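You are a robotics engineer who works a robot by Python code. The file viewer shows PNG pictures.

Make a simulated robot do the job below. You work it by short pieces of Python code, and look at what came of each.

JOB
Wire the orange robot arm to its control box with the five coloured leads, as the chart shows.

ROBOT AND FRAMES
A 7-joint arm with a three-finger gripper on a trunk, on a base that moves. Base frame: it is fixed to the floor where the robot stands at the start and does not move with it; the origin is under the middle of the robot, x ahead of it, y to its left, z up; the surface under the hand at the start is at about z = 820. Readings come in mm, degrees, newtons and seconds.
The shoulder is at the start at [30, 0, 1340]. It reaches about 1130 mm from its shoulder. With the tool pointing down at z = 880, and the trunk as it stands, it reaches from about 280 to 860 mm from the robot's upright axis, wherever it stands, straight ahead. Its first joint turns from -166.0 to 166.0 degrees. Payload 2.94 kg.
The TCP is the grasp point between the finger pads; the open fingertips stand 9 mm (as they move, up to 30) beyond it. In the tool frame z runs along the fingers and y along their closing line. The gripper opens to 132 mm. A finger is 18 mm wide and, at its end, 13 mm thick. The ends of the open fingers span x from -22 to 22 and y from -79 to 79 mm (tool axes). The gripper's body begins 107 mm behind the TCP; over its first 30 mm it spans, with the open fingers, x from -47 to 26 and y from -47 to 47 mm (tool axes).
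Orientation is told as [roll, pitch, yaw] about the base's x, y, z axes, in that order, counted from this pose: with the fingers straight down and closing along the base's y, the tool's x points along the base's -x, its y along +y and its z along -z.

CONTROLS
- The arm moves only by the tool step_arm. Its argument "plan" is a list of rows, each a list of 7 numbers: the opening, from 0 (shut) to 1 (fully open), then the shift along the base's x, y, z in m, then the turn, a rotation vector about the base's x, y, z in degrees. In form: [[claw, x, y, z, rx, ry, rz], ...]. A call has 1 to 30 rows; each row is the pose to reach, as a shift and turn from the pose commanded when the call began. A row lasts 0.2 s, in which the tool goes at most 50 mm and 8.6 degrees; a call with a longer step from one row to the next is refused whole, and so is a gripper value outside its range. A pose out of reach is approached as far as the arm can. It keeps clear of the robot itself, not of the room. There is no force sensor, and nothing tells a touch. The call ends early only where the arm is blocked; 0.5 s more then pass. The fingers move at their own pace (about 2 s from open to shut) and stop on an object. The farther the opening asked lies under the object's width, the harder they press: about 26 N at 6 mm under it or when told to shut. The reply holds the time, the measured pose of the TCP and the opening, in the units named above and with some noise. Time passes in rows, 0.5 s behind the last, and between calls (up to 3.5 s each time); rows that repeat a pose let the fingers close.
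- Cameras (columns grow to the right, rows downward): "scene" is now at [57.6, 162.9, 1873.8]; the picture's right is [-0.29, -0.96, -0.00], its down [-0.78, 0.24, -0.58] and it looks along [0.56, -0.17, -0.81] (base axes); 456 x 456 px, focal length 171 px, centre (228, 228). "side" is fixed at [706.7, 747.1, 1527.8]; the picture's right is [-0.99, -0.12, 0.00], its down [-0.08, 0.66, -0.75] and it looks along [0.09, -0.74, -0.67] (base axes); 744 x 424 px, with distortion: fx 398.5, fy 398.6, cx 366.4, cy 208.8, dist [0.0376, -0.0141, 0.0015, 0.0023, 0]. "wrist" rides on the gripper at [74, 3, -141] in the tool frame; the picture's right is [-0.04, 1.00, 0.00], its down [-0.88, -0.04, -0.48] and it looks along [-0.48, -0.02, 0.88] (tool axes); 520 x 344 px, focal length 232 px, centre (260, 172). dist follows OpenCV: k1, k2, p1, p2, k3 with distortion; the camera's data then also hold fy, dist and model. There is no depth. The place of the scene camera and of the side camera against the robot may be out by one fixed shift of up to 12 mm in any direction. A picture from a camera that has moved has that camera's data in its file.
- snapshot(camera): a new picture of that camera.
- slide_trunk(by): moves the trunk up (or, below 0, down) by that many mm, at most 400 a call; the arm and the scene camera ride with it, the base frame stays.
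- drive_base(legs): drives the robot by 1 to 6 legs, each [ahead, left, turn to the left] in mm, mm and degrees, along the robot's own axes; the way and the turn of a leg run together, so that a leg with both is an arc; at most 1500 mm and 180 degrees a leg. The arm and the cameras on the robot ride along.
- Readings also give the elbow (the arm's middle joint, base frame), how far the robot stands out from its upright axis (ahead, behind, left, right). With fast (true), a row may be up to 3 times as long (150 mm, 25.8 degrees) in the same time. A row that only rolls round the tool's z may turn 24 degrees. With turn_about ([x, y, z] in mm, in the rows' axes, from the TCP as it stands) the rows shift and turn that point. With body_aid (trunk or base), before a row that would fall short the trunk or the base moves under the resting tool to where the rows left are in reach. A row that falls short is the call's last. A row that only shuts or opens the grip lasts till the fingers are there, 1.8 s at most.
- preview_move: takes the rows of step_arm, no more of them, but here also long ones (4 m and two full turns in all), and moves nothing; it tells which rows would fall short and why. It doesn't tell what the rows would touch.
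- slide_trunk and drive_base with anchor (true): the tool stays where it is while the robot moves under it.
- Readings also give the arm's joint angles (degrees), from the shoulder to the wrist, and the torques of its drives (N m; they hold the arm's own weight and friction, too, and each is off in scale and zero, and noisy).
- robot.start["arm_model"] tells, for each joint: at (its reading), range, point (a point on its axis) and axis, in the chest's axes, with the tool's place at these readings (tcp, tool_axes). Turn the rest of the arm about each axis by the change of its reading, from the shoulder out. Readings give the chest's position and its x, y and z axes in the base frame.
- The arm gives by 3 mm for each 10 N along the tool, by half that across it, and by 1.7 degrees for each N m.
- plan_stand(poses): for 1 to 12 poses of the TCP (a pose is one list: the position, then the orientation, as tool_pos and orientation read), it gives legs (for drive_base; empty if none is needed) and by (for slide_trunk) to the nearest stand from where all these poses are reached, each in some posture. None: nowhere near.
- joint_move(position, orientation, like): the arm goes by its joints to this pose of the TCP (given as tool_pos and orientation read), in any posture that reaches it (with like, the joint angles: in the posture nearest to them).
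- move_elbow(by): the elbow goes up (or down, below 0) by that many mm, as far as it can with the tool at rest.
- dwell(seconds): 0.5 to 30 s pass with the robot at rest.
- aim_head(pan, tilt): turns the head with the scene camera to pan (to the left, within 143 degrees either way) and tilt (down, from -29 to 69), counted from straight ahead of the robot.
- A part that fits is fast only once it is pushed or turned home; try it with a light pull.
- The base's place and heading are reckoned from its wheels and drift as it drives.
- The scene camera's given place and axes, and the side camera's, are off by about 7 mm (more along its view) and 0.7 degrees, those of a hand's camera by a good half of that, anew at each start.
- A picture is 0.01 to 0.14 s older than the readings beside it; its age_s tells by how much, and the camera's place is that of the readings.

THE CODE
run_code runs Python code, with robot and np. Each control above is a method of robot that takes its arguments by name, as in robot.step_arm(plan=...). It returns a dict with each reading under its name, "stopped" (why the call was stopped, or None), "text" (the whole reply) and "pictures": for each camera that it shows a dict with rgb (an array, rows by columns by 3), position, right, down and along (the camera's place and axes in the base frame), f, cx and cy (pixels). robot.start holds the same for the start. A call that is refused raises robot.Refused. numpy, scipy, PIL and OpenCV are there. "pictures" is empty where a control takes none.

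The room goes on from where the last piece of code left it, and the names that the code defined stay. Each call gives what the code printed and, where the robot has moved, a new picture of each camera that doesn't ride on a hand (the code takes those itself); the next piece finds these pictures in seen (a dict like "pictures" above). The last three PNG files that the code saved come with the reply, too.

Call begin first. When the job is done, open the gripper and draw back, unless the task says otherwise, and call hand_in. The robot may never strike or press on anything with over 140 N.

Request:
begin()

```text
The code runs in /workdir/runs/start0.
time_s: 0.0
tool_pos: [434.0, -312.2, 1131.9]
orientation: [0.1, 0.1, 0.0]
finger_gap: 132.3
joint angles: [37.9, 10.3, 30.4, 101.0, 0.1, 38.1, -38.0]
joint torques: [-0.02, -25.3, -19.49, -9.05, 0.08, 0.05, 0.06]
elbow: [201.8, -133.3, 1701.1]
trunk travel left (down, up): [-403.0, 137.0]
robot x, y, heading: [2.4, -1.0, 0.3]
stands out: [500.0, 270.0, 272.0, 401.0]
chest position: [3.8, -2.0, 1338.3]
chest axes: [[1.0, 0.0, -0.0035], [0.0, 1.0, 0.0014], [0.0035, -0.0014, 1.0]]
head pan, tilt: [-16.8, 54.3]
at 0 s; pictures: scene, side
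```

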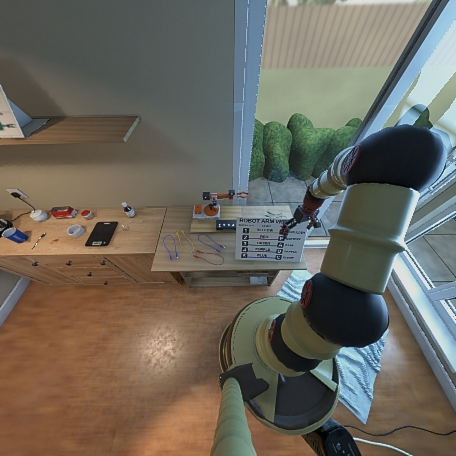

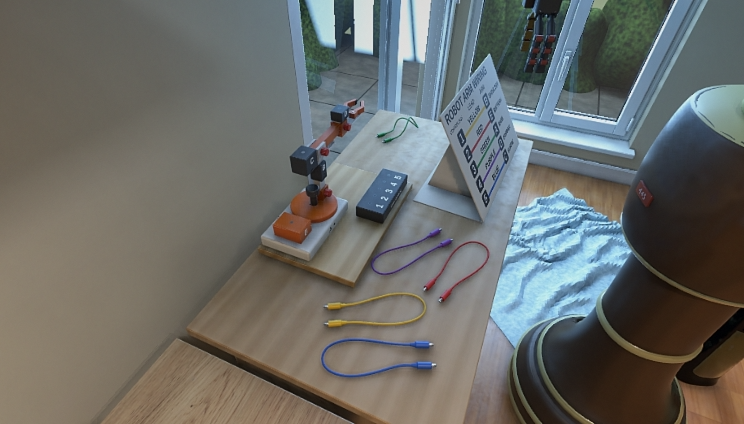

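```python
import numpy as np, cv2
from PIL import Image
print({k:v for k,v in robot.start.items() if k not in ('pictures','text')})
for k,p in robot.start['pictures'].items():
    print(k,{a:b for a,b in p.items() if a!='rgb'})
def save(rgb,name,s=1,box=None):
    im=Image.fromarray(rgb)
    if box: im=im.crop(box)
    im=im.resize((int(im.width*s),int(im.height*s)),Image.LANCZOS)
    im.save(name)
save(robot.start['pictures']['scene']['rgb'],'a.png',6,(140,170,330,290))
save(robot.start['pictures']['side']['rgb'],'b.png',3,(240,40,560,400))
r=robot.snapshot(camera='wrist')
print({k:v for k,v in r.items() if k not in ('pictures','text')})
p=r['pictures']['wrist'];print({a:b for a,b in p.items() if a!='rgb'})
save(p['rgb'],'c.png',2)
```

```text
{'stopped': None, 'time_s': 0.0, 'tool_pos': [434.0, -312.2, 1131.9], 'orientation': [0.1, 0.1, 0.0], 'finger_gap': 132.3, 'joint angles': [37.9, 10.3, 30.4, 101.0, 0.1, 38.1, -38.0], 'joint torques': [-0.02, -25.3, -19.49, -9.05, 0.08, 0.05, 0.06], 'elbow': [201.8, -133.3, 1701.1], 'trunk travel left (down, up)': [-403.0, 137.0], 'robot x, y, heading': [2.4, -1.0, 0.3], 'stands out': [500.0, 270.0, 272.0, 401.0], 'chest position': [3.8, -2.0, 1338.3], 'chest axes': [[1.0, 0.0, -0.0035], [0.0, 1.0, 0.0014], [0.0035, -0.0014, 1.0]], 'head pan, tilt': [-16.8, 54.3], 'arm_model': {'at': [37.92, 10.3, 30.44, 101.05, 0.1, 38.09, -38.01], 'range': [[-164.0, 164.0], [-84.0, 118.0], [-26.0, 95.0], [2.0, 147.0], [-164.0, 164.0], [-115.0, 115.0], [-172.0, 172.0]], 'point': [[25.9, 1.6, -176.8], [25.3, 1.9, 1.2], [56.0, -22.4, 221.3], [195.5, -131.2, 364.2], [286.0, -201.6, 286.6], [423.7, -308.7, 66.7], [424.1, -308.8, -3.3]], 'axis': [[0.0035, -0.0014, -1.0], [0.6146, 0.7888, 0.0011], [0.6146, 0.7888, 0.0011], [0.6146, 0.7888, 0.0011], [0.4907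, -0.3813, -0.7835], [0.6157, 0.788, 0.0022], [0.006, -0.0019, -1.0]], 'slides': [False, False, False, False, False, False, False], 'tcp': [425.3, -309.2, -201.3], 'tool_axes': [[-1.0, 0.0, -0.006], [0.0, 1.0, -0.0019], [0.006, -0.0019, -1.0]]}}
scene {'position': array([  57.6,  162.9, 1873.8]), 'right': array([-2.898e-01, -9.571e-01, -3.000e-04]), 'down': array([-0.7792,  0.2361, -0.5806]), 'along': array([ 0.5557, -0.168 , -0.8142]), 'f': 171.0, 'cx': 228.0, 'cy': 228.0, 'age_s': 0.026}
wrist {'position': array([ 357.9, -310.8, 1271.3]), 'right': array([4.230e-02, 9.991e-01, 9.000e-04]), 'down': array([ 0.879 , -0.0376,  0.4754]), 'along': array([ 0.475 , -0.0193, -0.8798]), 'f': 231.6, 'cx': 260.0, 'cy': 172.0, 'age_s': 0.048}
side {'position': array([ 706.7,  747.1, 1527.8]), 'right': array([-0.9922, -0.1247,  0.    ]), 'down': array([-0.083 ,  0.66  , -0.7467]), 'along': array([ 0.0931, -0.7409, -0.6652]), 'f': 398.5, 'cx': 366.4, 'cy': 208.8, 'fy': 398.6, 'dist': array([ 0.0376, -0.0141,  0.0015,  0.0023,  0.    ]), 'model': 'radial', 'age_s': 0.035}
{'stopped': None, 'taken': ''}
{'position': array([ 357.9, -310.8, 1271.3]), 'right': array([4.230e-02, 9.991e-01, 9.000e-04]), 'down': array([ 0.879 , -0.0376,  0.4754]), 'along': array([ 0.475 , -0.0193, -0.8798]), 'f': 231.6, 'cx': 260.0, 'cy': 172.0, 'age_s': 0.048}
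at 0 s; pictures: a.png, b.png, c.png
```

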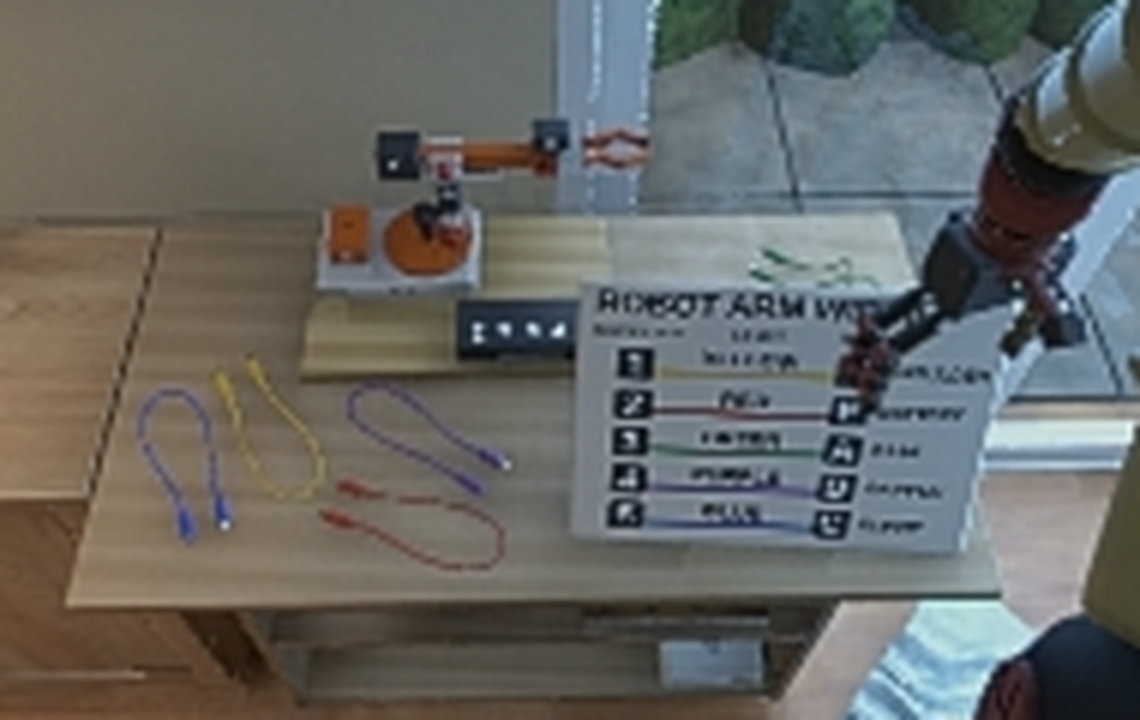

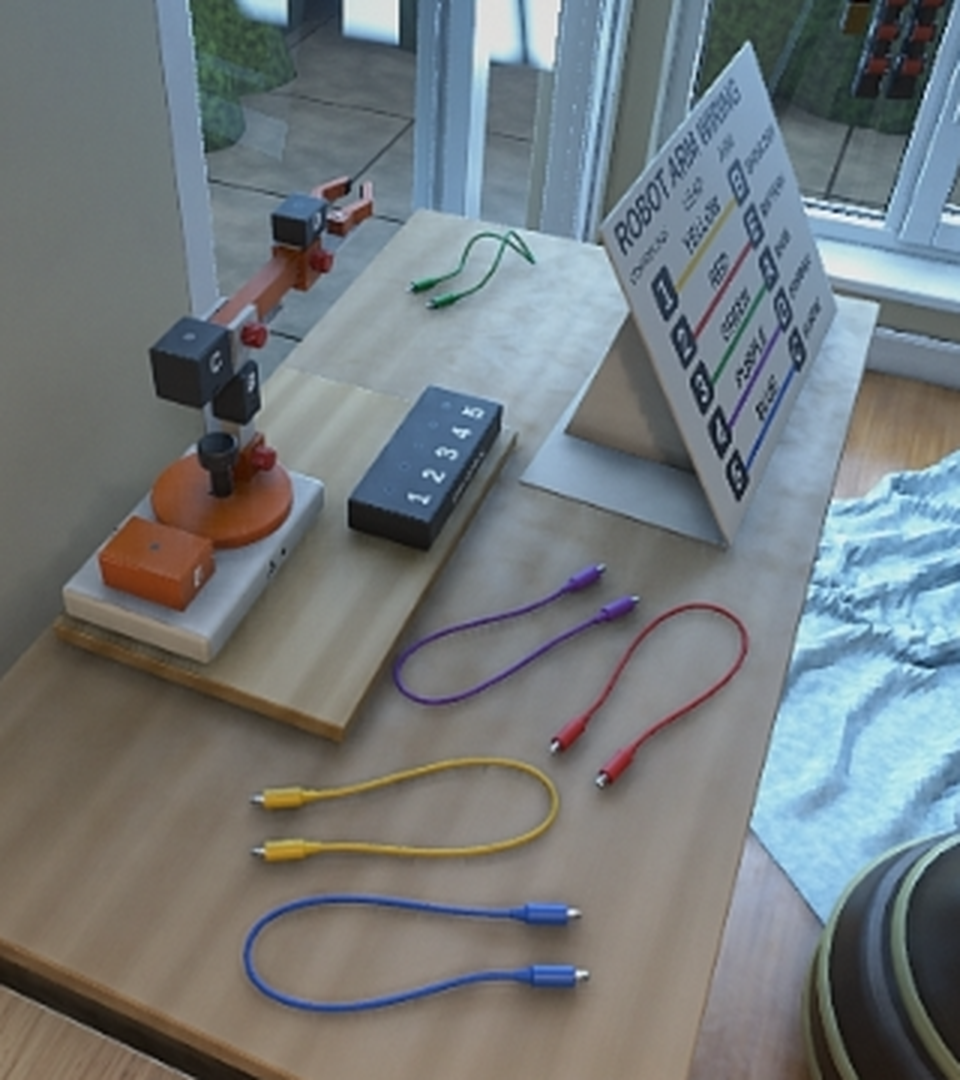

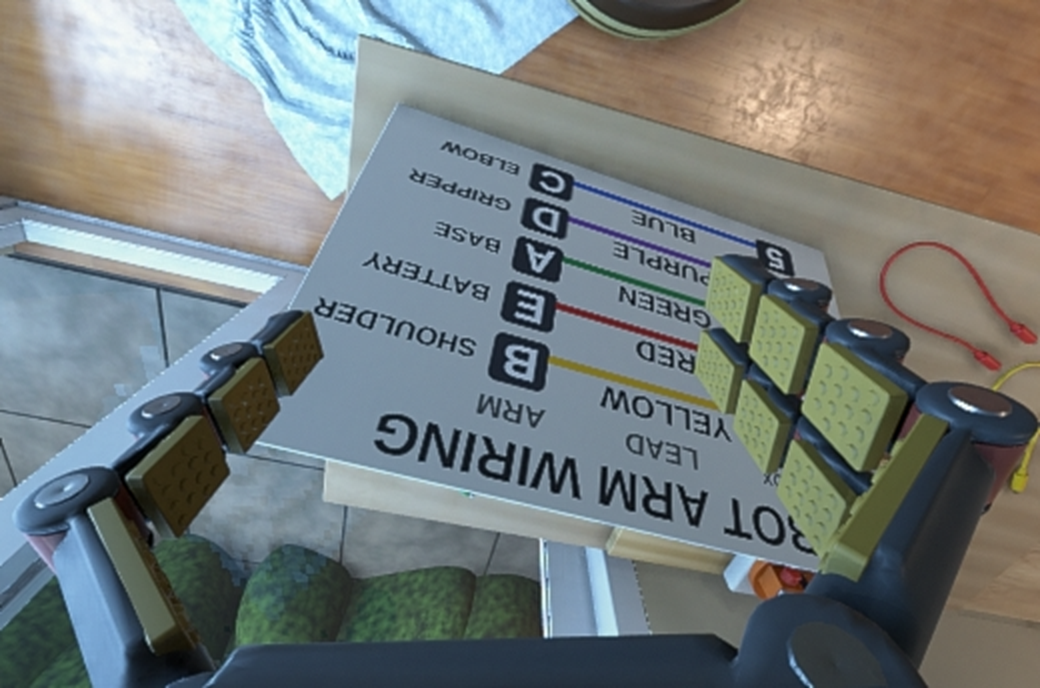

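```python
from scipy.spatial.transform import Rotation as Rot
np.set_printoptions(precision=1,suppress=True,linewidth=150)
def Kd(p):
    K=np.array([[p['f'],0,p['cx']],[0,p.get('fy',p['f']),p['cy']],[0,0,1.]])
    return K,np.array(p.get('dist',np.zeros(5)),float)
def Rc(p):
    M=np.array([p['right'],p['down'],p['along']],float).T
    U,S,Vt=np.linalg.svd(M); return U@Vt
def ray(p,uv):
    K,d=Kd(p)
    x=cv2.undistortPoints(np.array([[uv]],float),K,d)[0,0]
    v=Rc(p)@np.array([x[0],x[1],1.]); return np.array(p['position'],float),v/np.linalg.norm(v)
def onz(p,uv,z):
    o,v=ray(p,uv); return o+v*(z-o[2])/v[2]
def proj(p,X):
    K,d=Kd(p); X=np.atleast_2d(np.array(X,float))
    Xc=(X-p['position'])@Rc(p)
    uv,_=cv2.projectPoints(Xc,np.zeros(3),np.zeros(3),K,d); return uv[:,0,:].squeeze()
def tri(obs):
    A=np.zeros((3,3));b=np.zeros(3);rs=[]
    for p,uv in obs:
        o,v=ray(p,uv);M=np.eye(3)-np.outer(v,v);A+=M;b+=M@o;rs.append((o,M))
    X=np.linalg.solve(A,b)
    return X,np.array([np.linalg.norm(M@(X-o)) for o,M in rs])
S0=robot.start['pictures']['side'];C0=robot.start['pictures']['scene'];W0=robot.start['pictures']['wrist']
sb=lambda x,y:(240+x/3,40+y/3)
sa=lambda x,y:(140+x/6,170+y/6)
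for n,a,b in [('board FL',(303,375),(340,738)),('blue1',(185,525),(553,977)),('blue2',(222,512),(547,914)),('chart TL',(583,285),(601,235)),('chart BL',(570,535),(728,545)),('C top',(398,143),(190,337)),('D top',(552,128),(298,207)),('E',(349,225),(155,547)),('num1',(479,332),(418,498)),('chartBR',(965,552),(836,315)),('tabFR',(1000,597),(879,305)),('tabBR',(893,212),(415,210))]:
    print(n,*tri([(C0,sa(*a)),(S0,sb(*b))]))
for n,b in [('chartTR',(750,42))]:
    print(n,*tri([(W0,(258/2,445/2)),(S0,sb(*b))]))
for n,b in [('g1',(420,287)),('g2',(440,302)),('p1',(586,577)),('p2',(619,607)),('r1',(570,735)),('r2',(615,767)),('y1',(283,798)),('y2',(285,850)),('b1',(547,914)),('b2',(553,977)),('stand',(522,482))]:
    print(n,onz(S0,sb(*b),825))
```

```text
board FL [802.7 224.5 837.1] [3.1 3.1]
blue1 [647.4 382.5 832.7] [0.4 0.4]
blue2 [651.7 341.4 832.2] [0.5 0.5]
chart TL [ 646.1  -70.5 1087.6] [4.7 4.7]
chart BL [509.4 -20.6 831.5] [3.8 3.8]
C top [ 931.2   53.9 1054.5] [3.1 3.1]
D top [ 883.4 -114.8 1072.3] [4.5 4.5]
E [955.1 126.4 914.4] [3.2 3.2]
num1 [769.7   9.8 882.3] [3.8 3.8]
chartBR [ 362.2 -427.3  819.2] [11.9 11.9]
tabFR [ 311.  -440.8  820.7] [4.7 4.7]
tabBR [ 837.  -596.7  825.3] [9.6 9.6]
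chartTR [ 501.3 -443.3 1095. ] [2.1 2.1]
g1 [ 805.9 -405.2  825. ]
g2 [ 781.1 -377.   825. ]
p1 [624.5  30.  825. ]
p2 [598.4  61.  825. ]
r1 [636.8 194.3 825. ]
r2 [605.2 218.3 825. ]
y1 [833.5 273.6 825. ]
y2 [824.6 313.5 825. ]
b1 [650.8 337.6 825. ]
b2 [646.5 378.8 825. ]
stand [681.2 -84.7 825. ]
at 0 s; pictures: none, as the robot has not moved
```

```python
R0=np.diag([-1.,1,-1])
def ori2R(o): return Rot.from_euler('xyz',o,degrees=True).as_matrix()@R0
def R2ori(R): return Rot.from_matrix(R@R0.T).as_euler('xyz',degrees=True)
class St: pass
st=St(); st.p=np.array(robot.start['tool_pos']); st.R=ori2R(robot.start['orientation']); st.g=1.0; st.r=robot.start
def sync(r=None):
    r=r or st.r
    st.p=np.array(r['tool_pos'],float); st.R=ori2R(r['orientation'])
def mkrows(wps,step=30,astep=6):
    # wps: list of (p,R,g) absolute; returns list of absolute rows
    rows=[];p0,Ra,g0=st.p,st.R,st.g
    for p,R,g in wps:
        p=p0 if p is None else np.array(p,float); R=Ra if R is None else R; g=g0 if g is None else g
        rv=Rot.from_matrix(R@Ra.T).as_rotvec()
        n=max(1,int(np.ceil(np.linalg.norm(p-p0)/step)),int(np.ceil(np.degrees(np.linalg.norm(rv))/astep)))
        for i in range(1,n+1):
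            t=i/n
            rows.append((p0+(p-p0)*t,Rot.from_rotvec(rv*t).as_matrix()@Ra,g))
        p0,Ra,g0=p,R,g
    return rows
def rel(rows):
    return [[float(g)]+[float(x) for x in (p-st.p)/1000]+[float(x) for x in Rot.from_matrix(R@st.R.T).as_rotvec(degrees=True)] for p,R,g in rows]
def show(r=None):
    r=r or st.r
    print('t',r['time_s'],'pos',r['tool_pos'],'ori',r['orientation'],'gap',r['finger_gap'],'q',r['joint angles'],'elb',r['elbow'],'err',np.array(r['tool_pos'])-st.p)
def run(rows,quiet=False):
    for i in range(0,len(rows),30):
        ch=rows[i:i+30]
        r=robot.step_arm(plan=rel(ch)); st.r=r
        st.p,st.R,st.g=ch[-1]
        if r['stopped'] or np.linalg.norm(np.array(r['tool_pos'])-st.p)>15:
            print('STOPPED',r['text']); sync(r); raise RuntimeError('stopped')
    if not quiet: show()
    return r
def go(p=None,R=None,g=None,step=30,astep=6,quiet=False):
    return run(mkrows([(p,R,g)],step,astep),quiet)
def path(wps,step=30,astep=6,quiet=False): return run(mkrows(wps,step,astep),quiet)
def prev(wps):
    rows=mkrows(wps,1e9,60)
    r=robot.preview_move(plan=rel(rows)); print(r['text']); return r
PICS={}
def snap(name,cam='wrist',s=2,sv=True):
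    p=robot.snapshot(camera=cam)['pictures'][cam]; p['cmd']=(st.p.copy(),st.R.copy()); p['r']={k:v for k,v in st.r.items() if k not in('pictures',)}
    PICS[name]=p
    if sv: save(p['rgb'],name+'.png',s)
    return p
def Rz(a): return Rot.from_euler('z',a,degrees=True).as_matrix()
def Ry(a): return Rot.from_euler('y',a,degrees=True).as_matrix()
def Rx(a): return Rot.from_euler('x',a,degrees=True).as_matrix()
def TR(yaw,tilt=0,roll=0): # tilt>0: fingers point forward (along yaw), camera above
    return Rz(yaw)@Ry(-tilt)@R0@Rz(roll)
wps=[([434,-312,1220],None,None),([600,100,1200],TR(-17),None)]
prev(wps)
path(wps)
print(st.r.keys(), st.r['pictures'].keys())
snap('w1')
```

```text
every row is in reach
t 4.8 pos [598.3, 100.3, 1202.4] ori [-0.2, -0.3, -16.9] gap 132.3 q [-10.0, 13.6, 24.8, 91.3, -0.4, 49.9, 27.2] elb [251.8, 36.5, 1708.0] err [-1.7  0.3  2.4]
dict_keys(['stopped', 'text', 'time_s', 'tool_pos', 'orientation', 'finger_gap', 'joint angles', 'joint torques', 'elbow', "joints allow a turn about the tool's z of", 'trunk travel left (down, up)', 'robot x, y, heading', 'stands out', 'chest position', 'chest axes', 'head pan, tilt', 'pictures']) dict_keys([])
at 5 s; pictures: scene, side, w1.png
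```

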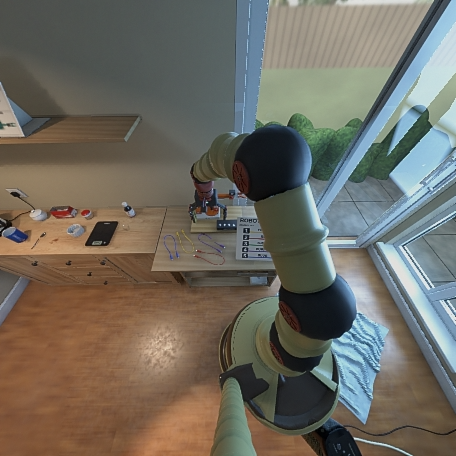

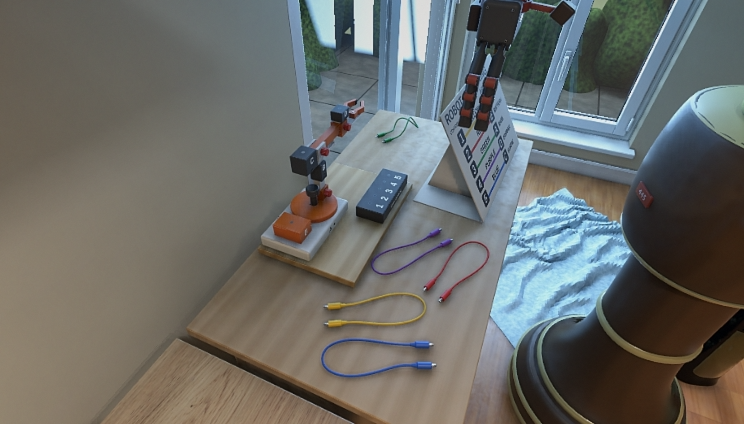

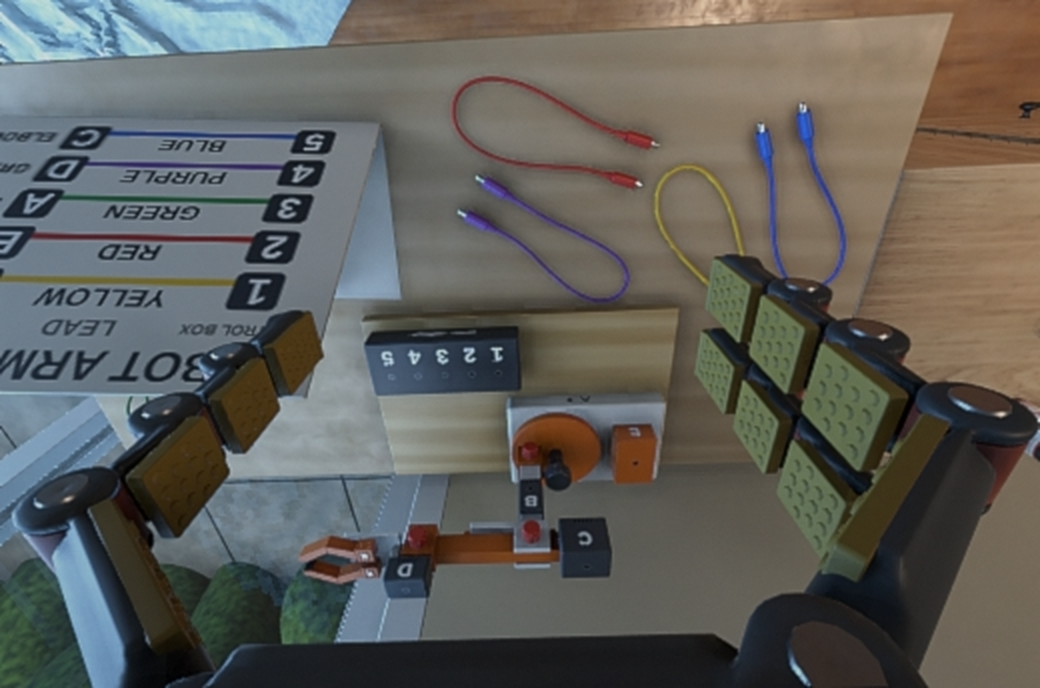

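```python
from PIL import ImageDraw
def crop(p,name,box=None,s=3,marks=None,tick=20,gamma=1.0):
    rgb=p['rgb'] if isinstance(p,dict) else p
    if gamma!=1: rgb=(255*(rgb/255.)**gamma).astype(np.uint8)
    if box is None: box=(0,0,rgb.shape[1],rgb.shape[0])
    box=tuple(int(round(b)) for b in box)
    im=Image.fromarray(rgb).crop(box); im=im.resize((int(im.width*s),int(im.height*s)),Image.BICUBIC)
    d=ImageDraw.Draw(im)
    f=lambda u,v:((u-box[0]+.5)*s-.5,(v-box[1]+.5)*s-.5)
    if tick:
        for u in range((box[0]//tick+1)*tick,box[2],tick):
            x=f(u,0)[0]; d.line([x,0,x,6],fill=(255,255,0)); d.text((x-8,7),str(u),fill=(255,255,0))
        for v in range((box[1]//tick+1)*tick,box[3],tick):
            y=f(0,v)[1]; d.line([0,y,6,y],fill=(255,255,0)); d.text((8,y-5),str(v),fill=(255,255,0))
    if marks is not None:
        for m in np.atleast_2d(marks):
            x,y=f(*m); 
            for dx,dy in((1,0),(-1,0),(0,1),(0,-1)): d.line([x+3*dx,y+3*dy,x+8*dx,y+8*dy],fill=(255,0,255))
    if name: im.save(name if name.endswith('.png') else name+'.png')
    return im
wps=[([700,110,1100],TR(-17,10),None),([770,80,1040],TR(-17,20),None)]
prev(wps)
path(wps[:1]); snap('w2',s=2.5)
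path(wps[1:]); snap('w3',s=2.5)
```

```text
every row is in reach
t 7.0 pos [695.8, 109.4, 1100.2] ori [-0.1, -10.2, -17.2] gap 132.3 q [-11.2, 27.0, 27.6, 81.0, -8.3, 35.4, 34.8] elb [333.9, 60.4, 1635.7] err [-4.2 -0.6  0.2]
t 8.9 pos [769.2, 80.2, 1039.3] ori [0.0, -20.1, -17.1] gap 132.3 q [-9.3, 34.7, 30.4, 73.7, -21.6, 24.2, 44.8] elb [373.3, 56.6, 1580.2] err [-0.8  0.2 -0.7]
at 9 s; pictures: scene, side, w2.png, w3.png
```

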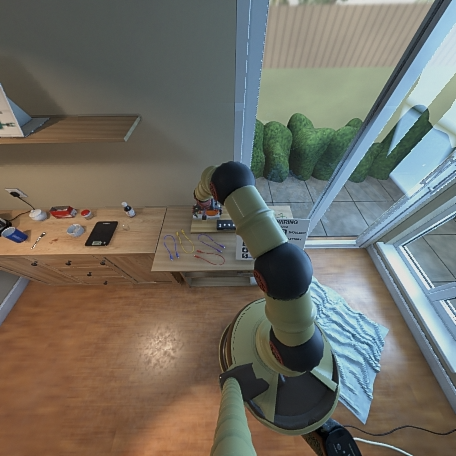

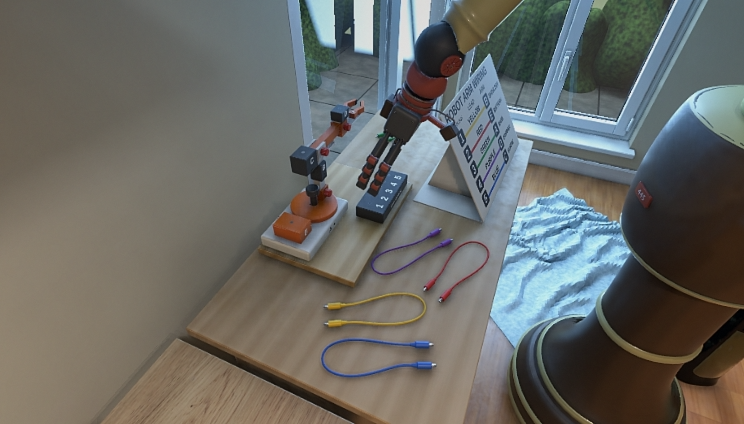

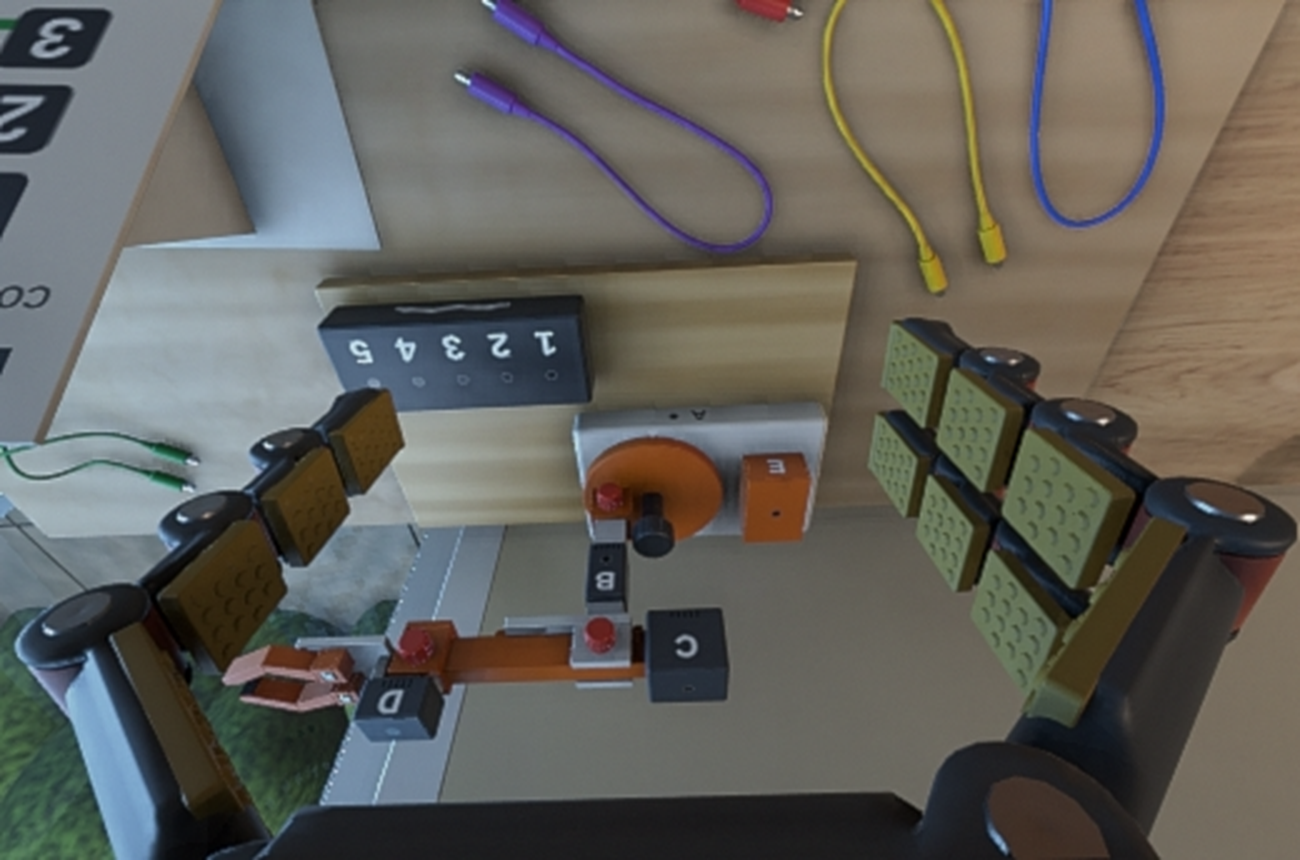

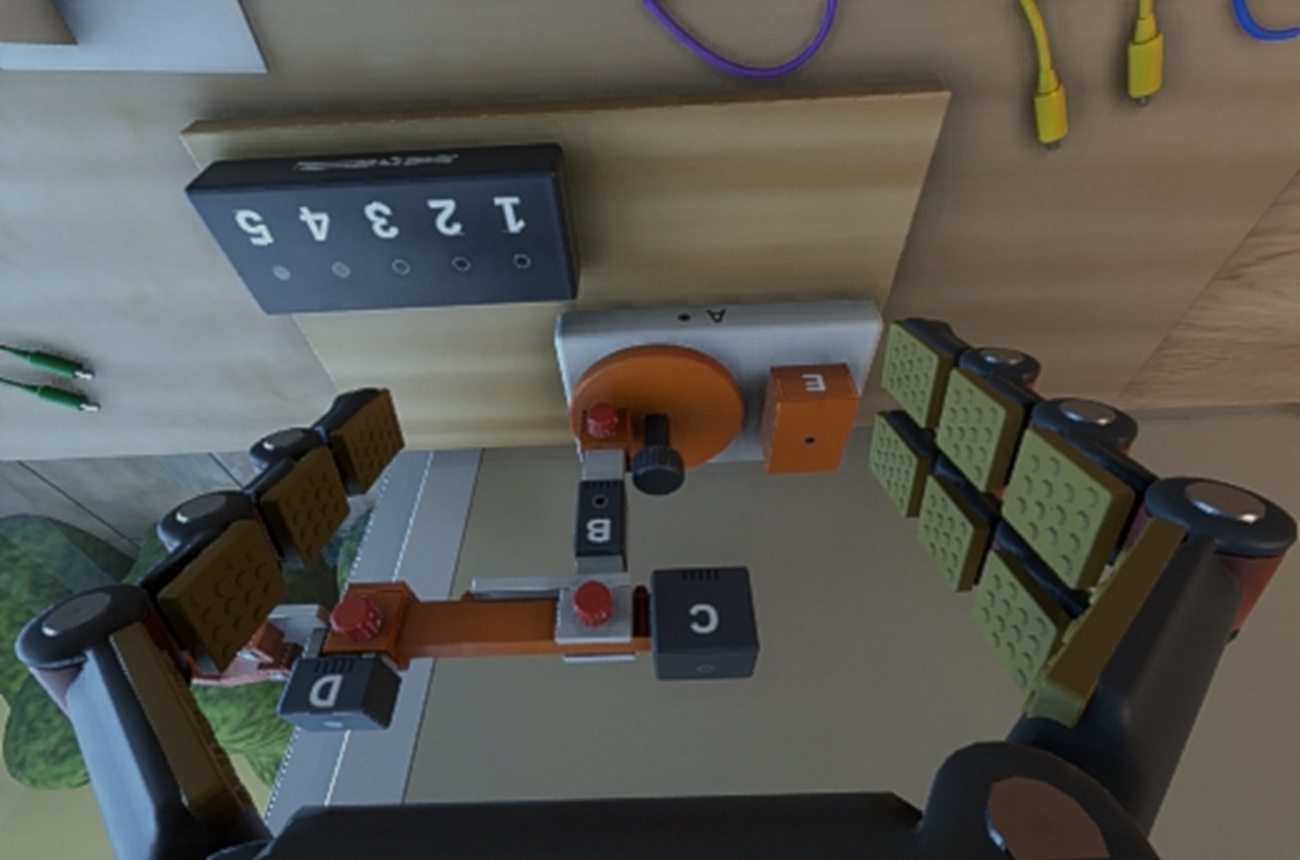

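```python
f25=lambda x,y:((x+.5)/2.5-.5,(y+.5)/2.5-.5)
f2=lambda x,y:((x+.5)/2-.5,(y+.5)/2-.5)
o={'1':[(498,373),(551,375),(521,261)],'2':[(472,374),(506,377),(461,264)],'3':[(445,375),(462,379),(400,266)],'4':[(418,376),(418,381),(341,269)],'5':[(391,377),(374,383),(281,272)],
'A':[(583,399),(673,416),(684,317)],'B':[(529,483),(605,559),(599,500)],'C':[(587,566),(688,689),(705,668)],'D':[(406,591),(393,731),(333,724)],'E':[(634,463),(775,513),(810,440)]}
SK={}
for k,v in o.items():
    X,e=tri([(PICS['w1'],f2(*v[0])),(PICS['w2'],f25(*v[1])),(PICS['w3'],f25(*v[2]))]);SK[k]=X;print(k,X,e)
for k in ['w1','w2','w3']:
    p=PICS[k]; R=ori2R(p['r']['orientation']); print(k,R.T@(p['position']-p['r']['tool_pos']), p['cmd'][1].T@(p['position']-p['cmd'][0]),Rot.from_matrix(R.T@Rc(p)).as_euler('xyz',degrees=True))
print(st.r['text'])
```

```text
1 [795.4  -1.1 873.2] [0.7 1.2 0.6]
2 [783.7 -29.5 878. ] [0.8 1.7 0.9]
3 [774.7 -60.4 877.2] [0.9 1.3 0.6]
4 [766.9 -92.6 874.5] [1.  1.4 0.6]
5 [ 757.8 -124.1  873.8] [1.  1.3 0.5]
A [ 765.    94.6 1005. ] [4.5 2.1 3.6]
B [890.2   6.3 966.7] [2.1 1.2 1.7]
C [ 934.8   48.1 1046. ] [0.8 0.9 0.2]
D [ 885.6 -120.6 1065.8] [1.4 1.5 0.1]
E [953.9 121.9 907.8] [1.4 1.2 1.2]
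w1 [  75.1    1.5 -139.3] [  77.6    1.7 -141.3] [-28.5  -0.1  92.5]
w2 [  74.1    2.1 -138.9] [  78.4    0.9 -139.5] [-28.3   0.   92.5]
w3 [  74.8    1.4 -139.9] [  76.1    1.5 -139.4] [-28.4   0.1  92.4]
time_s: 8.9
tool_pos: [769.2, 80.2, 1039.3]
orientation: [0.0, -20.1, -17.1]
finger_gap: 132.3
joint angles: [-9.3, 34.7, 30.4, 73.7, -21.6, 24.2, 44.8]
joint torques: [-0.37, -37.45, -23.51, -10.31, -0.22, -0.86, 0.25]
elbow: [373.3, 56.6, 1580.2]
joints allow a turn about the tool's z of: [130.0, -220.0]
trunk travel left (down, up): [-403.0, 137.0]
robot x, y, heading: [2.4, -1.0, 0.3]
stands out: [814.0, 270.0, 278.0, 270.0]
chest position: [8.7, 2.0, 1338.0]
chest axes: [[1.0, 0.0, -0.0063], [0.0, 1.0, -0.0017], [0.0063, 0.0017, 1.0]]
head pan, tilt: [-16.8, 54.3]
at 9 s; pictures: none, as the robot has not moved
```

```python
AM=robot.start['arm_model']
AX=np.array(AM['axis']);AX/=np.linalg.norm(AX,axis=1)[:,None];PT=np.array(AM['point']);Q0=np.array(AM['at']);RNG=np.array(AM['range'])
TA=np.array(AM['tool_axes']).T; U_,_,V_=np.linalg.svd(TA); TA=U_@V_
def rotm(a,t):
    K=np.array([[0,-a[2],a[1]],[a[2],0,-a[0]],[-a[1],a[0],0]]);return np.eye(3)+np.sin(t)*K+(1-np.cos(t))*K@K
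def fk(q,cp=None,cR=None,full=False):
    R=np.eye(3) if cR is None else cR; t=np.zeros(3) if cp is None else np.array(cp,float)
    pts=[];axs=[]
    for i in range(7):
        pts.append(R@PT[i]+t);axs.append(R@AX[i])
        Ri=rotm(AX[i],np.radians(q[i]-Q0[i])); t=t+R@(PT[i]-Ri@PT[i]); R=R@Ri
    p=R@np.array(AM['tcp'])+t;Rt=R@TA
    return (p,Rt,np.array(pts),np.array(axs)) if full else (p,Rt)
def chest(r=None):
    r=r or st.r; M=np.array(r['chest axes']).T;U,_,V=np.linalg.svd(M); return np.array(r['chest position']),U@V
p,R=fk(st.r['joint angles'],*chest());print(p,R2ori(R),st.r['tool_pos'],st.r['orientation'])
def ik(p,R,q0,cp,cR,it=100):
    q=np.array(q0,float)
    for _ in range(it):
        pc,Rc_,pts,axs=fk(q,cp,cR,True)
        e=np.r_[(p-pc),300*Rot.from_matrix(R@Rc_.T).as_rotvec()]
        if np.linalg.norm(e)<0.3: return q,True
        J=np.vstack([np.cross(axs,pc-pts).T,300*axs.T])
        for _k in range(3):
            dq=np.degrees(J.T@np.linalg.solve(J@J.T+100*np.eye(6),e))
            bad=((q<=RNG[:,0]+1e-6)&(dq<0))|((q>=RNG[:,1]-1e-6)&(dq>0))
            if not bad.any(): break
            J[:,bad]=0
        m=np.abs(dq).max()
        if m>15: dq*=15/m
        q=np.clip(q+dq,RNG[:,0],RNG[:,1])
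    return q,False
TH=-17.
def T2B(u,v,z): return Rz(TH)@np.array([u,v,z],float)
def B2T(p): return Rz(-TH)@np.array(p,float)
for k in SK: print(k,B2T(SK[k]))
def HOR(yawT,down=0): return TR(yawT+TH,90-down,180)
def VER(yawT,tilt=0): return TR(yawT+TH,tilt,0)
tg={'5':(T2B(761,103,900),HOR(-45)),'1':(T2B(761,231,900),HOR(-45)),'C':(T2B(880,319,1070),HOR(-45)),'D':(T2B(882,144,1090),HOR(-45)),'E':(T2B(877,395,932),HOR(-45)),'A':(T2B(796,320,850),VER(0)),'B':(T2B(825,266,967),VER(0)),'G':(T2B(870,-142,845),VER(90))}
for base in [(0,0,1338),(120,120,1338),(120,200,1338),(120,150,1200)]:
    cp=T2B(*base);print('base',base)
    for k,(p,R) in tg.items():
        out=[]
        for s in [[-20,30,30,80,-80,80,-100],[-20,30,30,80,80,-80,100],[-20,30,30,80,-80,80,100],[-20,30,30,80,80,-80,-100]][:4 if k in '51CDE' else 1]:
            if k not in '51CDE': s=[0,30,30,70,0,40,0]
            q,ok=ik(p,R,s,cp,np.eye(3))
            if ok and not any(np.abs(q-x).max()<20 for x in out): out.append(q)
        print('  ',k,*[np.round(x) for x in out], [fk(x,cp,np.eye(3),True)[2][3][2].round() for x in out[:1]])
```

```text
[ 765.    81.7 1042.7] [  0.  -20.3 -17. ] [769.2, 80.2, 1039.3] [0.0, -20.1, -17.1]
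1 [761.  231.5 873.2]
2 [758.1 200.9 878. ]
3 [758.5 168.7 877.2]
4 [760.4 135.6 874.5]
5 [761.  102.9 873.8]
A [ 703.9  314.2 1005. ]
B [849.5 266.3 966.7]
C [ 879.9  319.3 1046. ]
D [ 882.1  143.6 1065.8]
E [876.6 395.5 907.8]
base (0, 0, 1338)
   5 [ -10.   78.   37.   40. -106.   83.  -24.] [-10.  79.  34.  43.  74. -83. 157.] [np.float64(1256.0)]
   1 [-20.  90.  26.  29. -96.  85. -36.] [-20.  90.  24.  31.  84. -85. 145.] [np.float64(1209.0)]
   C []
   D [  -9.   68.   28.   40. -104.   77.  -43.] [ -9.  69.  25.  42.  76. -77. 138.] [np.float64(1357.0)]
   E []
   A [-5. 95.  2. 18.  0. 65. 22.] [np.float64(1252.0)]
   B [-1. 79.  8. 26.  0. 67. 18.] [np.float64(1356.0)]
   G []
base (120, 120, 1338)
   5 [  -4.   62.   54.   58. -114.   88.   -5.] [ -4.  58.  65.  48.  66. -86. 172.] [  -4.   73.   31.   77. -114.   90.    1.] [np.float64(1307.0)]
   1 [ -17.   67.   48.   53. -100.   88.  -12.] [-17.  68.  45.  56.  80. -88. 169.] [ -17.   76.   26.   71. -101.   89.   -7.] [np.float64(1295.0)]
   C [-18.  58.  37.  52. -99.  84. -32.] [-18.  59.  34.  55.  81. -85. 149.] [np.float64(1396.0)]
   D [  -3.   45.   46.   65. -113.   80.  -22.] [ -3.  47.  42.  68.  67. -81. 159.] [  -3.   56.   24.   82. -113.   82.  -17.] [np.float64(1451.0)]
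   E [-23.  88.  24.  28. -94.  87. -39.] [-23.  89.  22.  30.  86. -87. 141.] [np.float64(1224.0)]
   A [ 1. 56. 32. 57.  0. 35. 16.] [np.float64(1433.0)]
   B [ 6. 46. 30. 62.  0. 42. 11.] [np.float64(1512.0)]
   G [  37.   73.   21.   37.   -0.   50. -110.] [np.float64(1349.0)]
base (120, 200, 1338)
   5 [   6.   60.   57.   60. -124.   88.   -2.] [  6.  53.  76.  41.  56. -85. 172.] [   6.   72.   33.   79. -124.   92.    3.] [np.float64(1310.0)]
   1 [  -9.   64.   52.   57. -108.   88.   -7.] [ -9.  62.  56.  54.  72. -87. 172.] [  -9.   74.   29.   75. -109.   89.   -2.] [np.float64(1304.0)]
   C [ -12.   53.   42.   59. -104.   83.  -26.] [-12.  54.  39.  61.  75. -83. 154.] [ -12.   62.   21.   75. -105.   84.  -22.] [np.float64(1418.0)]
   D [   4.   43.   48.   68. -120.   79.  -18.] [  4.  45.  44.  71.  59. -79. 163.] [   4.   54.   25.   85. -121.   81.  -14.] [np.float64(1459.0)]
   E [-18.  79.  33.  38. -99.  85. -31.] [-18.  79.  30.  40.  81. -85. 150.] [np.float64(1264.0)]
   A [ 7. 53. 34. 60.  0. 33. 10.] [np.float64(1443.0)]
   B [12. 44. 31. 64.  0. 41.  5.] [np.float64(1519.0)]
   G [  43.   82.   14.   28.   -0.   57. -116.] [np.float64(1306.0)]
base (120, 150, 1200)
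   5 [  -0.   39.   58.   76. -117.   87.   -6.] [ -0.  36.  65.  70.  63. -86. 172.] [  -0.   53.   33.   94. -118.   90.   -0.] [np.float64(1305.0)]
   1 [ -14.   44.   53.   71. -103.   87.  -12.] [-14.  46.  49.  74.  77. -87. 169.] [ -14.   56.   29.   88. -103.   88.   -7.] [np.float64(1294.0)]
   C [ -16.   40.   38.   65. -100.   83.  -36.] [-16.  41.  35.  68.  80. -83. 145.] [ -16.   49.   18.   80. -100.   83.  -32.] [np.float64(1378.0)]
   D [  -1.   28.   45.   77. -114.   76.  -28.] [ -1.  30.  41.  80.  66. -77. 153.] [  -1.   40.   22.   92. -115.   78.  -23.] [np.float64(1425.0)]
   E [-21.  62.  34.  48. -96.  86. -36.] [-21.  63.  32.  50.  84. -86. 145.] [np.float64(1243.0)]
   A [ 3. 40. 32. 67.  0. 41. 14.] [np.float64(1402.0)]
   B [ 8. 34. 27. 67.  0. 52.  9.] [np.float64(1458.0)]
   G [  40.   60.   21.   43.   -0.   56. -112.] [np.float64(1309.0)]
at 9 s; pictures: none, as the robot has not moved
```

```python
path([([700,140,1130],TR(-17,5),None),([620,400,1130],TR(0),12/132)])
robot.dwell(seconds=1.5)
go()
snap('g1',s=2); p=snap('g1s','side',sv=False); c=proj(p,st.p);print(c)
crop(p,'g1s',(c[0]-130,max(0,c[1]-260),c[0]+130,c[1]+60),3,marks=proj(p,st.p))
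go(None,TR(80))
p=snap('g2s','side',sv=False)
crop(p,'g2s',(c[0]-130,max(0,c[1]-260),c[0]+130,c[1]+60),3,marks=proj(p,st.p))
```

```text
t 12.9 pos [618.1, 402.2, 1131.4] ori [-0.1, 0.0, -0.1] gap 11.7 q [-34.3, 36.1, 20.4, 68.5, 0.0, 54.6, 34.5] elb [312.9, 192.9, 1608.5] err [-1.9  2.2  1.4]
t 15.4 pos [618.4, 401.3, 1133.6] ori [0.0, 0.0, -0.1] gap 11.7 q [-34.3, 36.0, 20.4, 68.6, 0.0, 54.7, 34.4] elb [311.5, 192.8, 1607.6] err [-1.6  1.3  3.6]
[467.3 267.4]
t 18.6 pos [618.3, 401.6, 1132.6] ori [0.1, 0.0, 80.1] gap 11.7 q [-34.3, 36.0, 20.6, 68.4, 0.1, 54.7, -45.8] elb [311.8, 192.0, 1610.0] err [-1.7  1.6  2.6]
at 19 s; pictures: scene, side, g1.png, g1s.png, g2s.png
```

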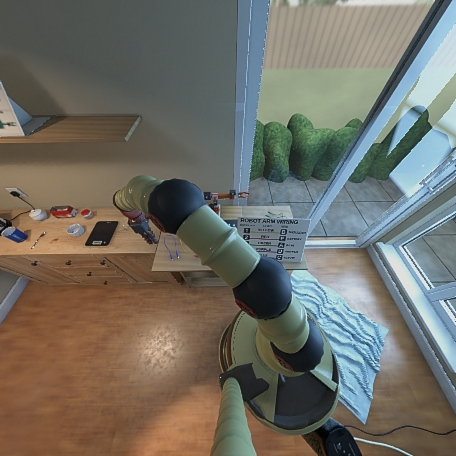

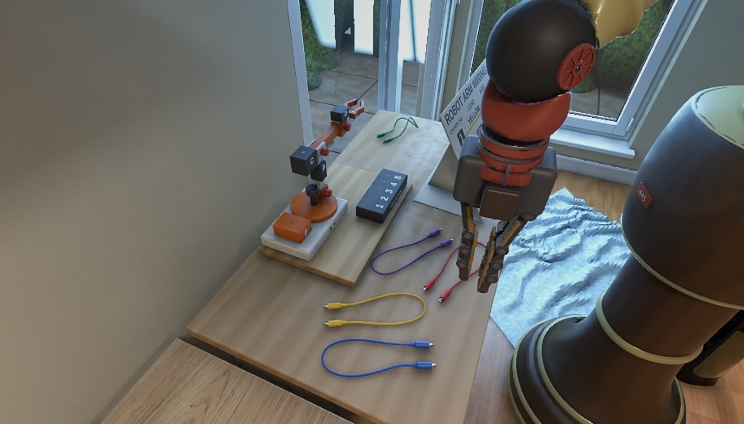

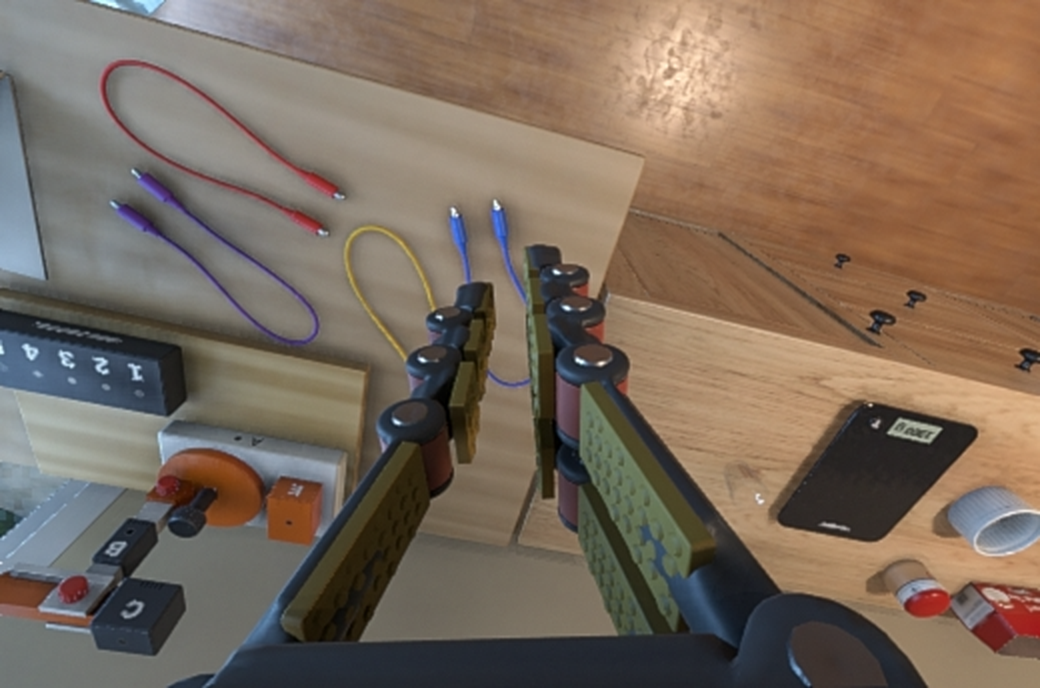

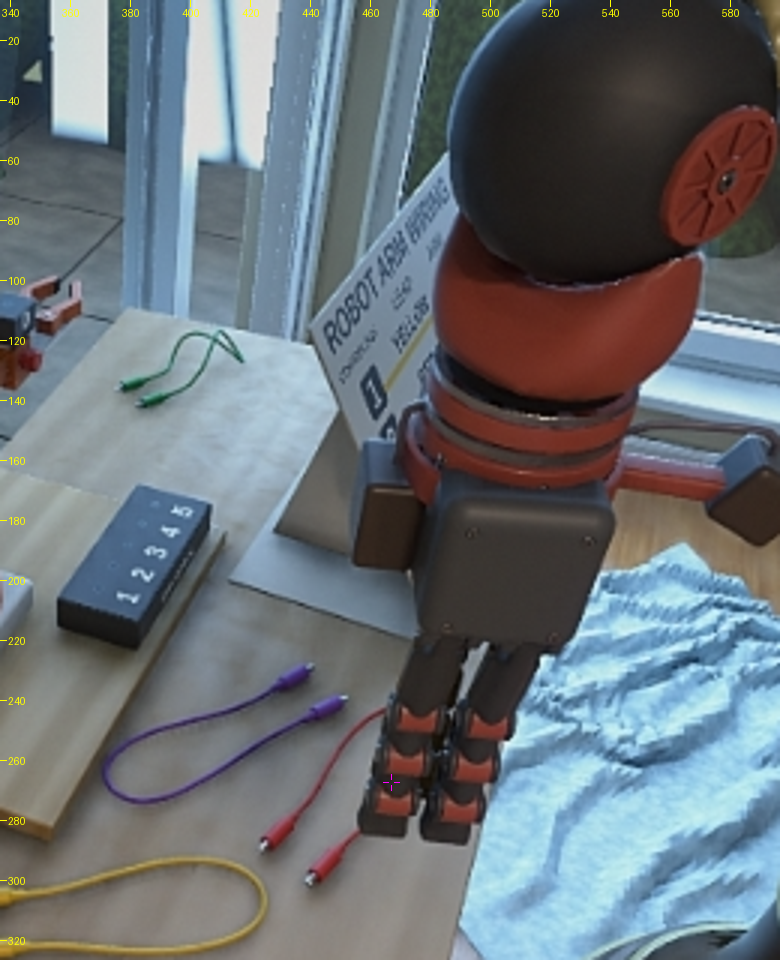

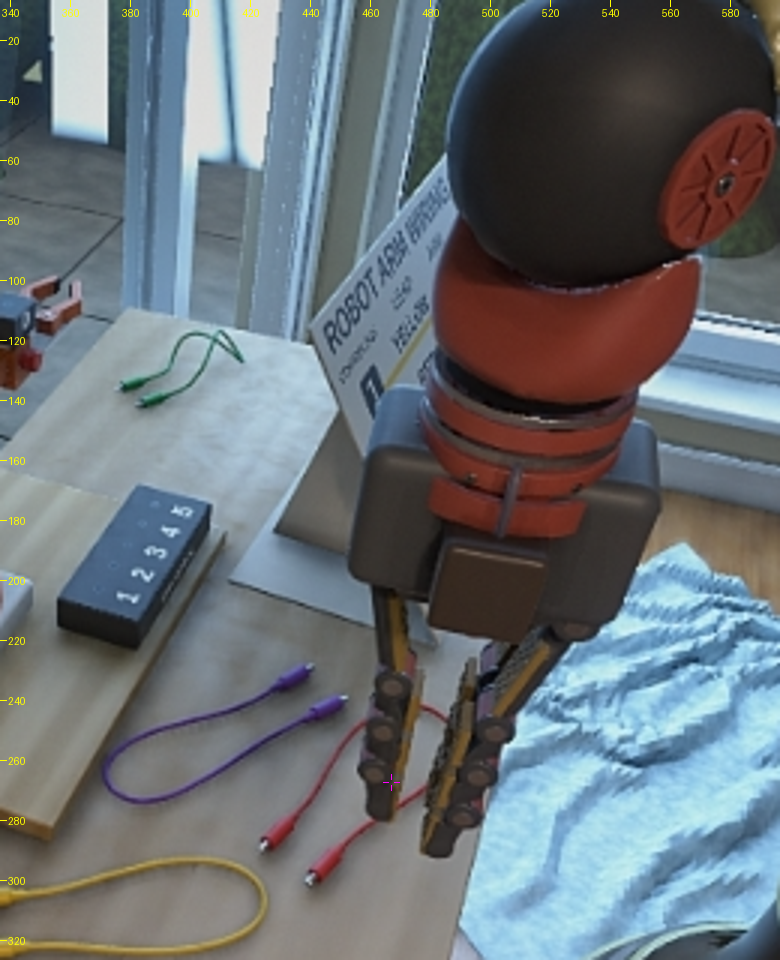

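```python
for n,uv in [('w1',f2(952,14)),('w1',f2(330,44)),('w1',f2(10,64)),('g1',f2(644,157))]:
    print(n,B2T(onz(PICS[n],uv,820)))
print(B2T(onz(W0,f2(360,36),820)))
np.set_printoptions(precision=2,suppress=True,linewidth=170)
for i in range(6):
    r=robot.dwell(seconds=0.5); p=robot.snapshot(camera='wrist')['pictures']['wrist']
    print(r['tool_pos'],r['orientation'],r['finger_gap'],p['position'],p['along']*100,r['chest position'])
```

```text
w1 [422.2 669.4 820. ]
w1 [421.3  91.6 820. ]
w1 [ 424.6 -222.1  820. ]
g1 [422.5 666.4 820. ]
[ 425.6 -329.1  820. ]
[617.1, 402.7, 1132.7] [0.1, 0.0, 80.0] 11.7 [ 601.8  327.6 1272.2] [ 10.26  46.58 -87.89] [6.2, 5.1, 1336.9]
[617.1, 402.7, 1132.7] [0.1, 0.0, 80.0] 11.7 [ 601.8  327.6 1272.2] [ 10.28  46.57 -87.89] [6.2, 5.1, 1336.9]
[617.1, 402.8, 1132.7] [0.1, 0.0, 80.0] 11.7 [ 601.8  327.6 1272.2] [ 10.28  46.57 -87.89] [6.2, 5.1, 1336.9]
[617.1, 402.8, 1132.7] [0.1, 0.0, 80.0] 11.7 [ 601.8  327.7 1272.2] [ 10.28  46.57 -87.89] [6.2, 5.1, 1336.9]
[617.1, 402.8, 1132.7] [0.1, 0.0, 80.0] 11.7 [ 601.8  327.7 1272.2] [ 10.28  46.57 -87.89] [6.2, 5.1, 1336.9]
[617.1, 402.8, 1132.7] [0.1, 0.0, 80.0] 11.7 [ 601.8  327.6 1272.2] [ 10.28  46.57 -87.89] [6.2, 5.1, 1336.9]
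at 22 s; pictures: scene, side
```

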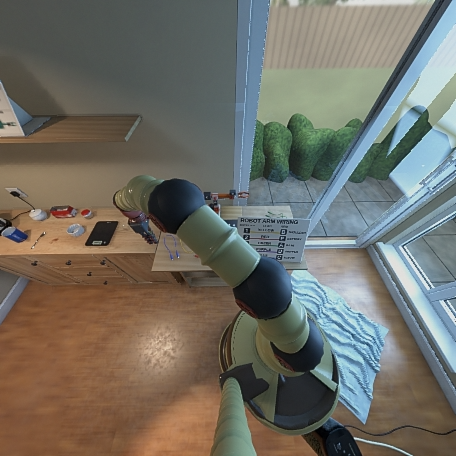

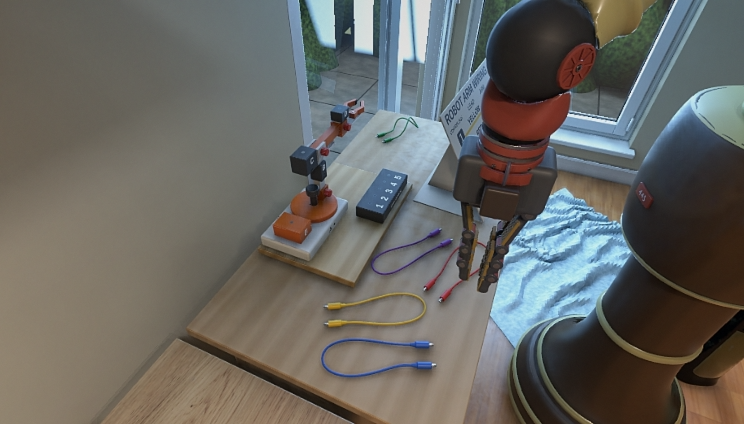

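```python
path([([600,350,1220],TR(30),1.0),([480,100,1240],TR(-17),1.0)])
d=T2B(105,170,0)[:2]-np.array(st.r['robot x, y, heading'][:2]); d=Rz(-st.r['robot x, y, heading'][2])[:2,:2]@d;print(d)
r=robot.drive_base(legs=[[float(d[0]),float(d[1]),0]]);print(r['text']);st.r=r;sync()
```

```text
t 26.0 pos [478.9, 101.6, 1242.6] ori [-0.2, 0.1, -17.2] gap 131.6 q [-12.5, -3.7, 27.7, 106.5, -0.1, 49.5, 29.8] elb [143.1, 24.4, 1750.3] err [-1.1  1.6  2.6]
[148.41 132.1 ]
time_s: 27.9
tool_pos: [623.7, 226.2, 1243.9]
orientation: [-0.2, 0.0, -17.3]
finger_gap: 131.6
joint angles: [-12.4, -4.1, 27.7, 106.8, -0.2, 49.5, 29.7]
joint torques: [-0.57, -18.44, -18.54, -11.03, -0.03, -0.12, 0.04]
elbow: [286.9, 154.7, 1750.5]
trunk travel left (down, up): [-403.0, 137.0]
robot x, y, heading: [147.5, 131.2, 0.2]
stands out: [535.0, 289.0, 276.0, 270.0]
chest position: [152.0, 130.6, 1339.5]
chest axes: [[1.0, -0.0012, -0.0024], [0.0012, 1.0, -0.0007], [0.0024, 0.0007, 1.0]]
head pan, tilt: [-16.8, 54.3]
at 28 s; pictures: scene, side
```

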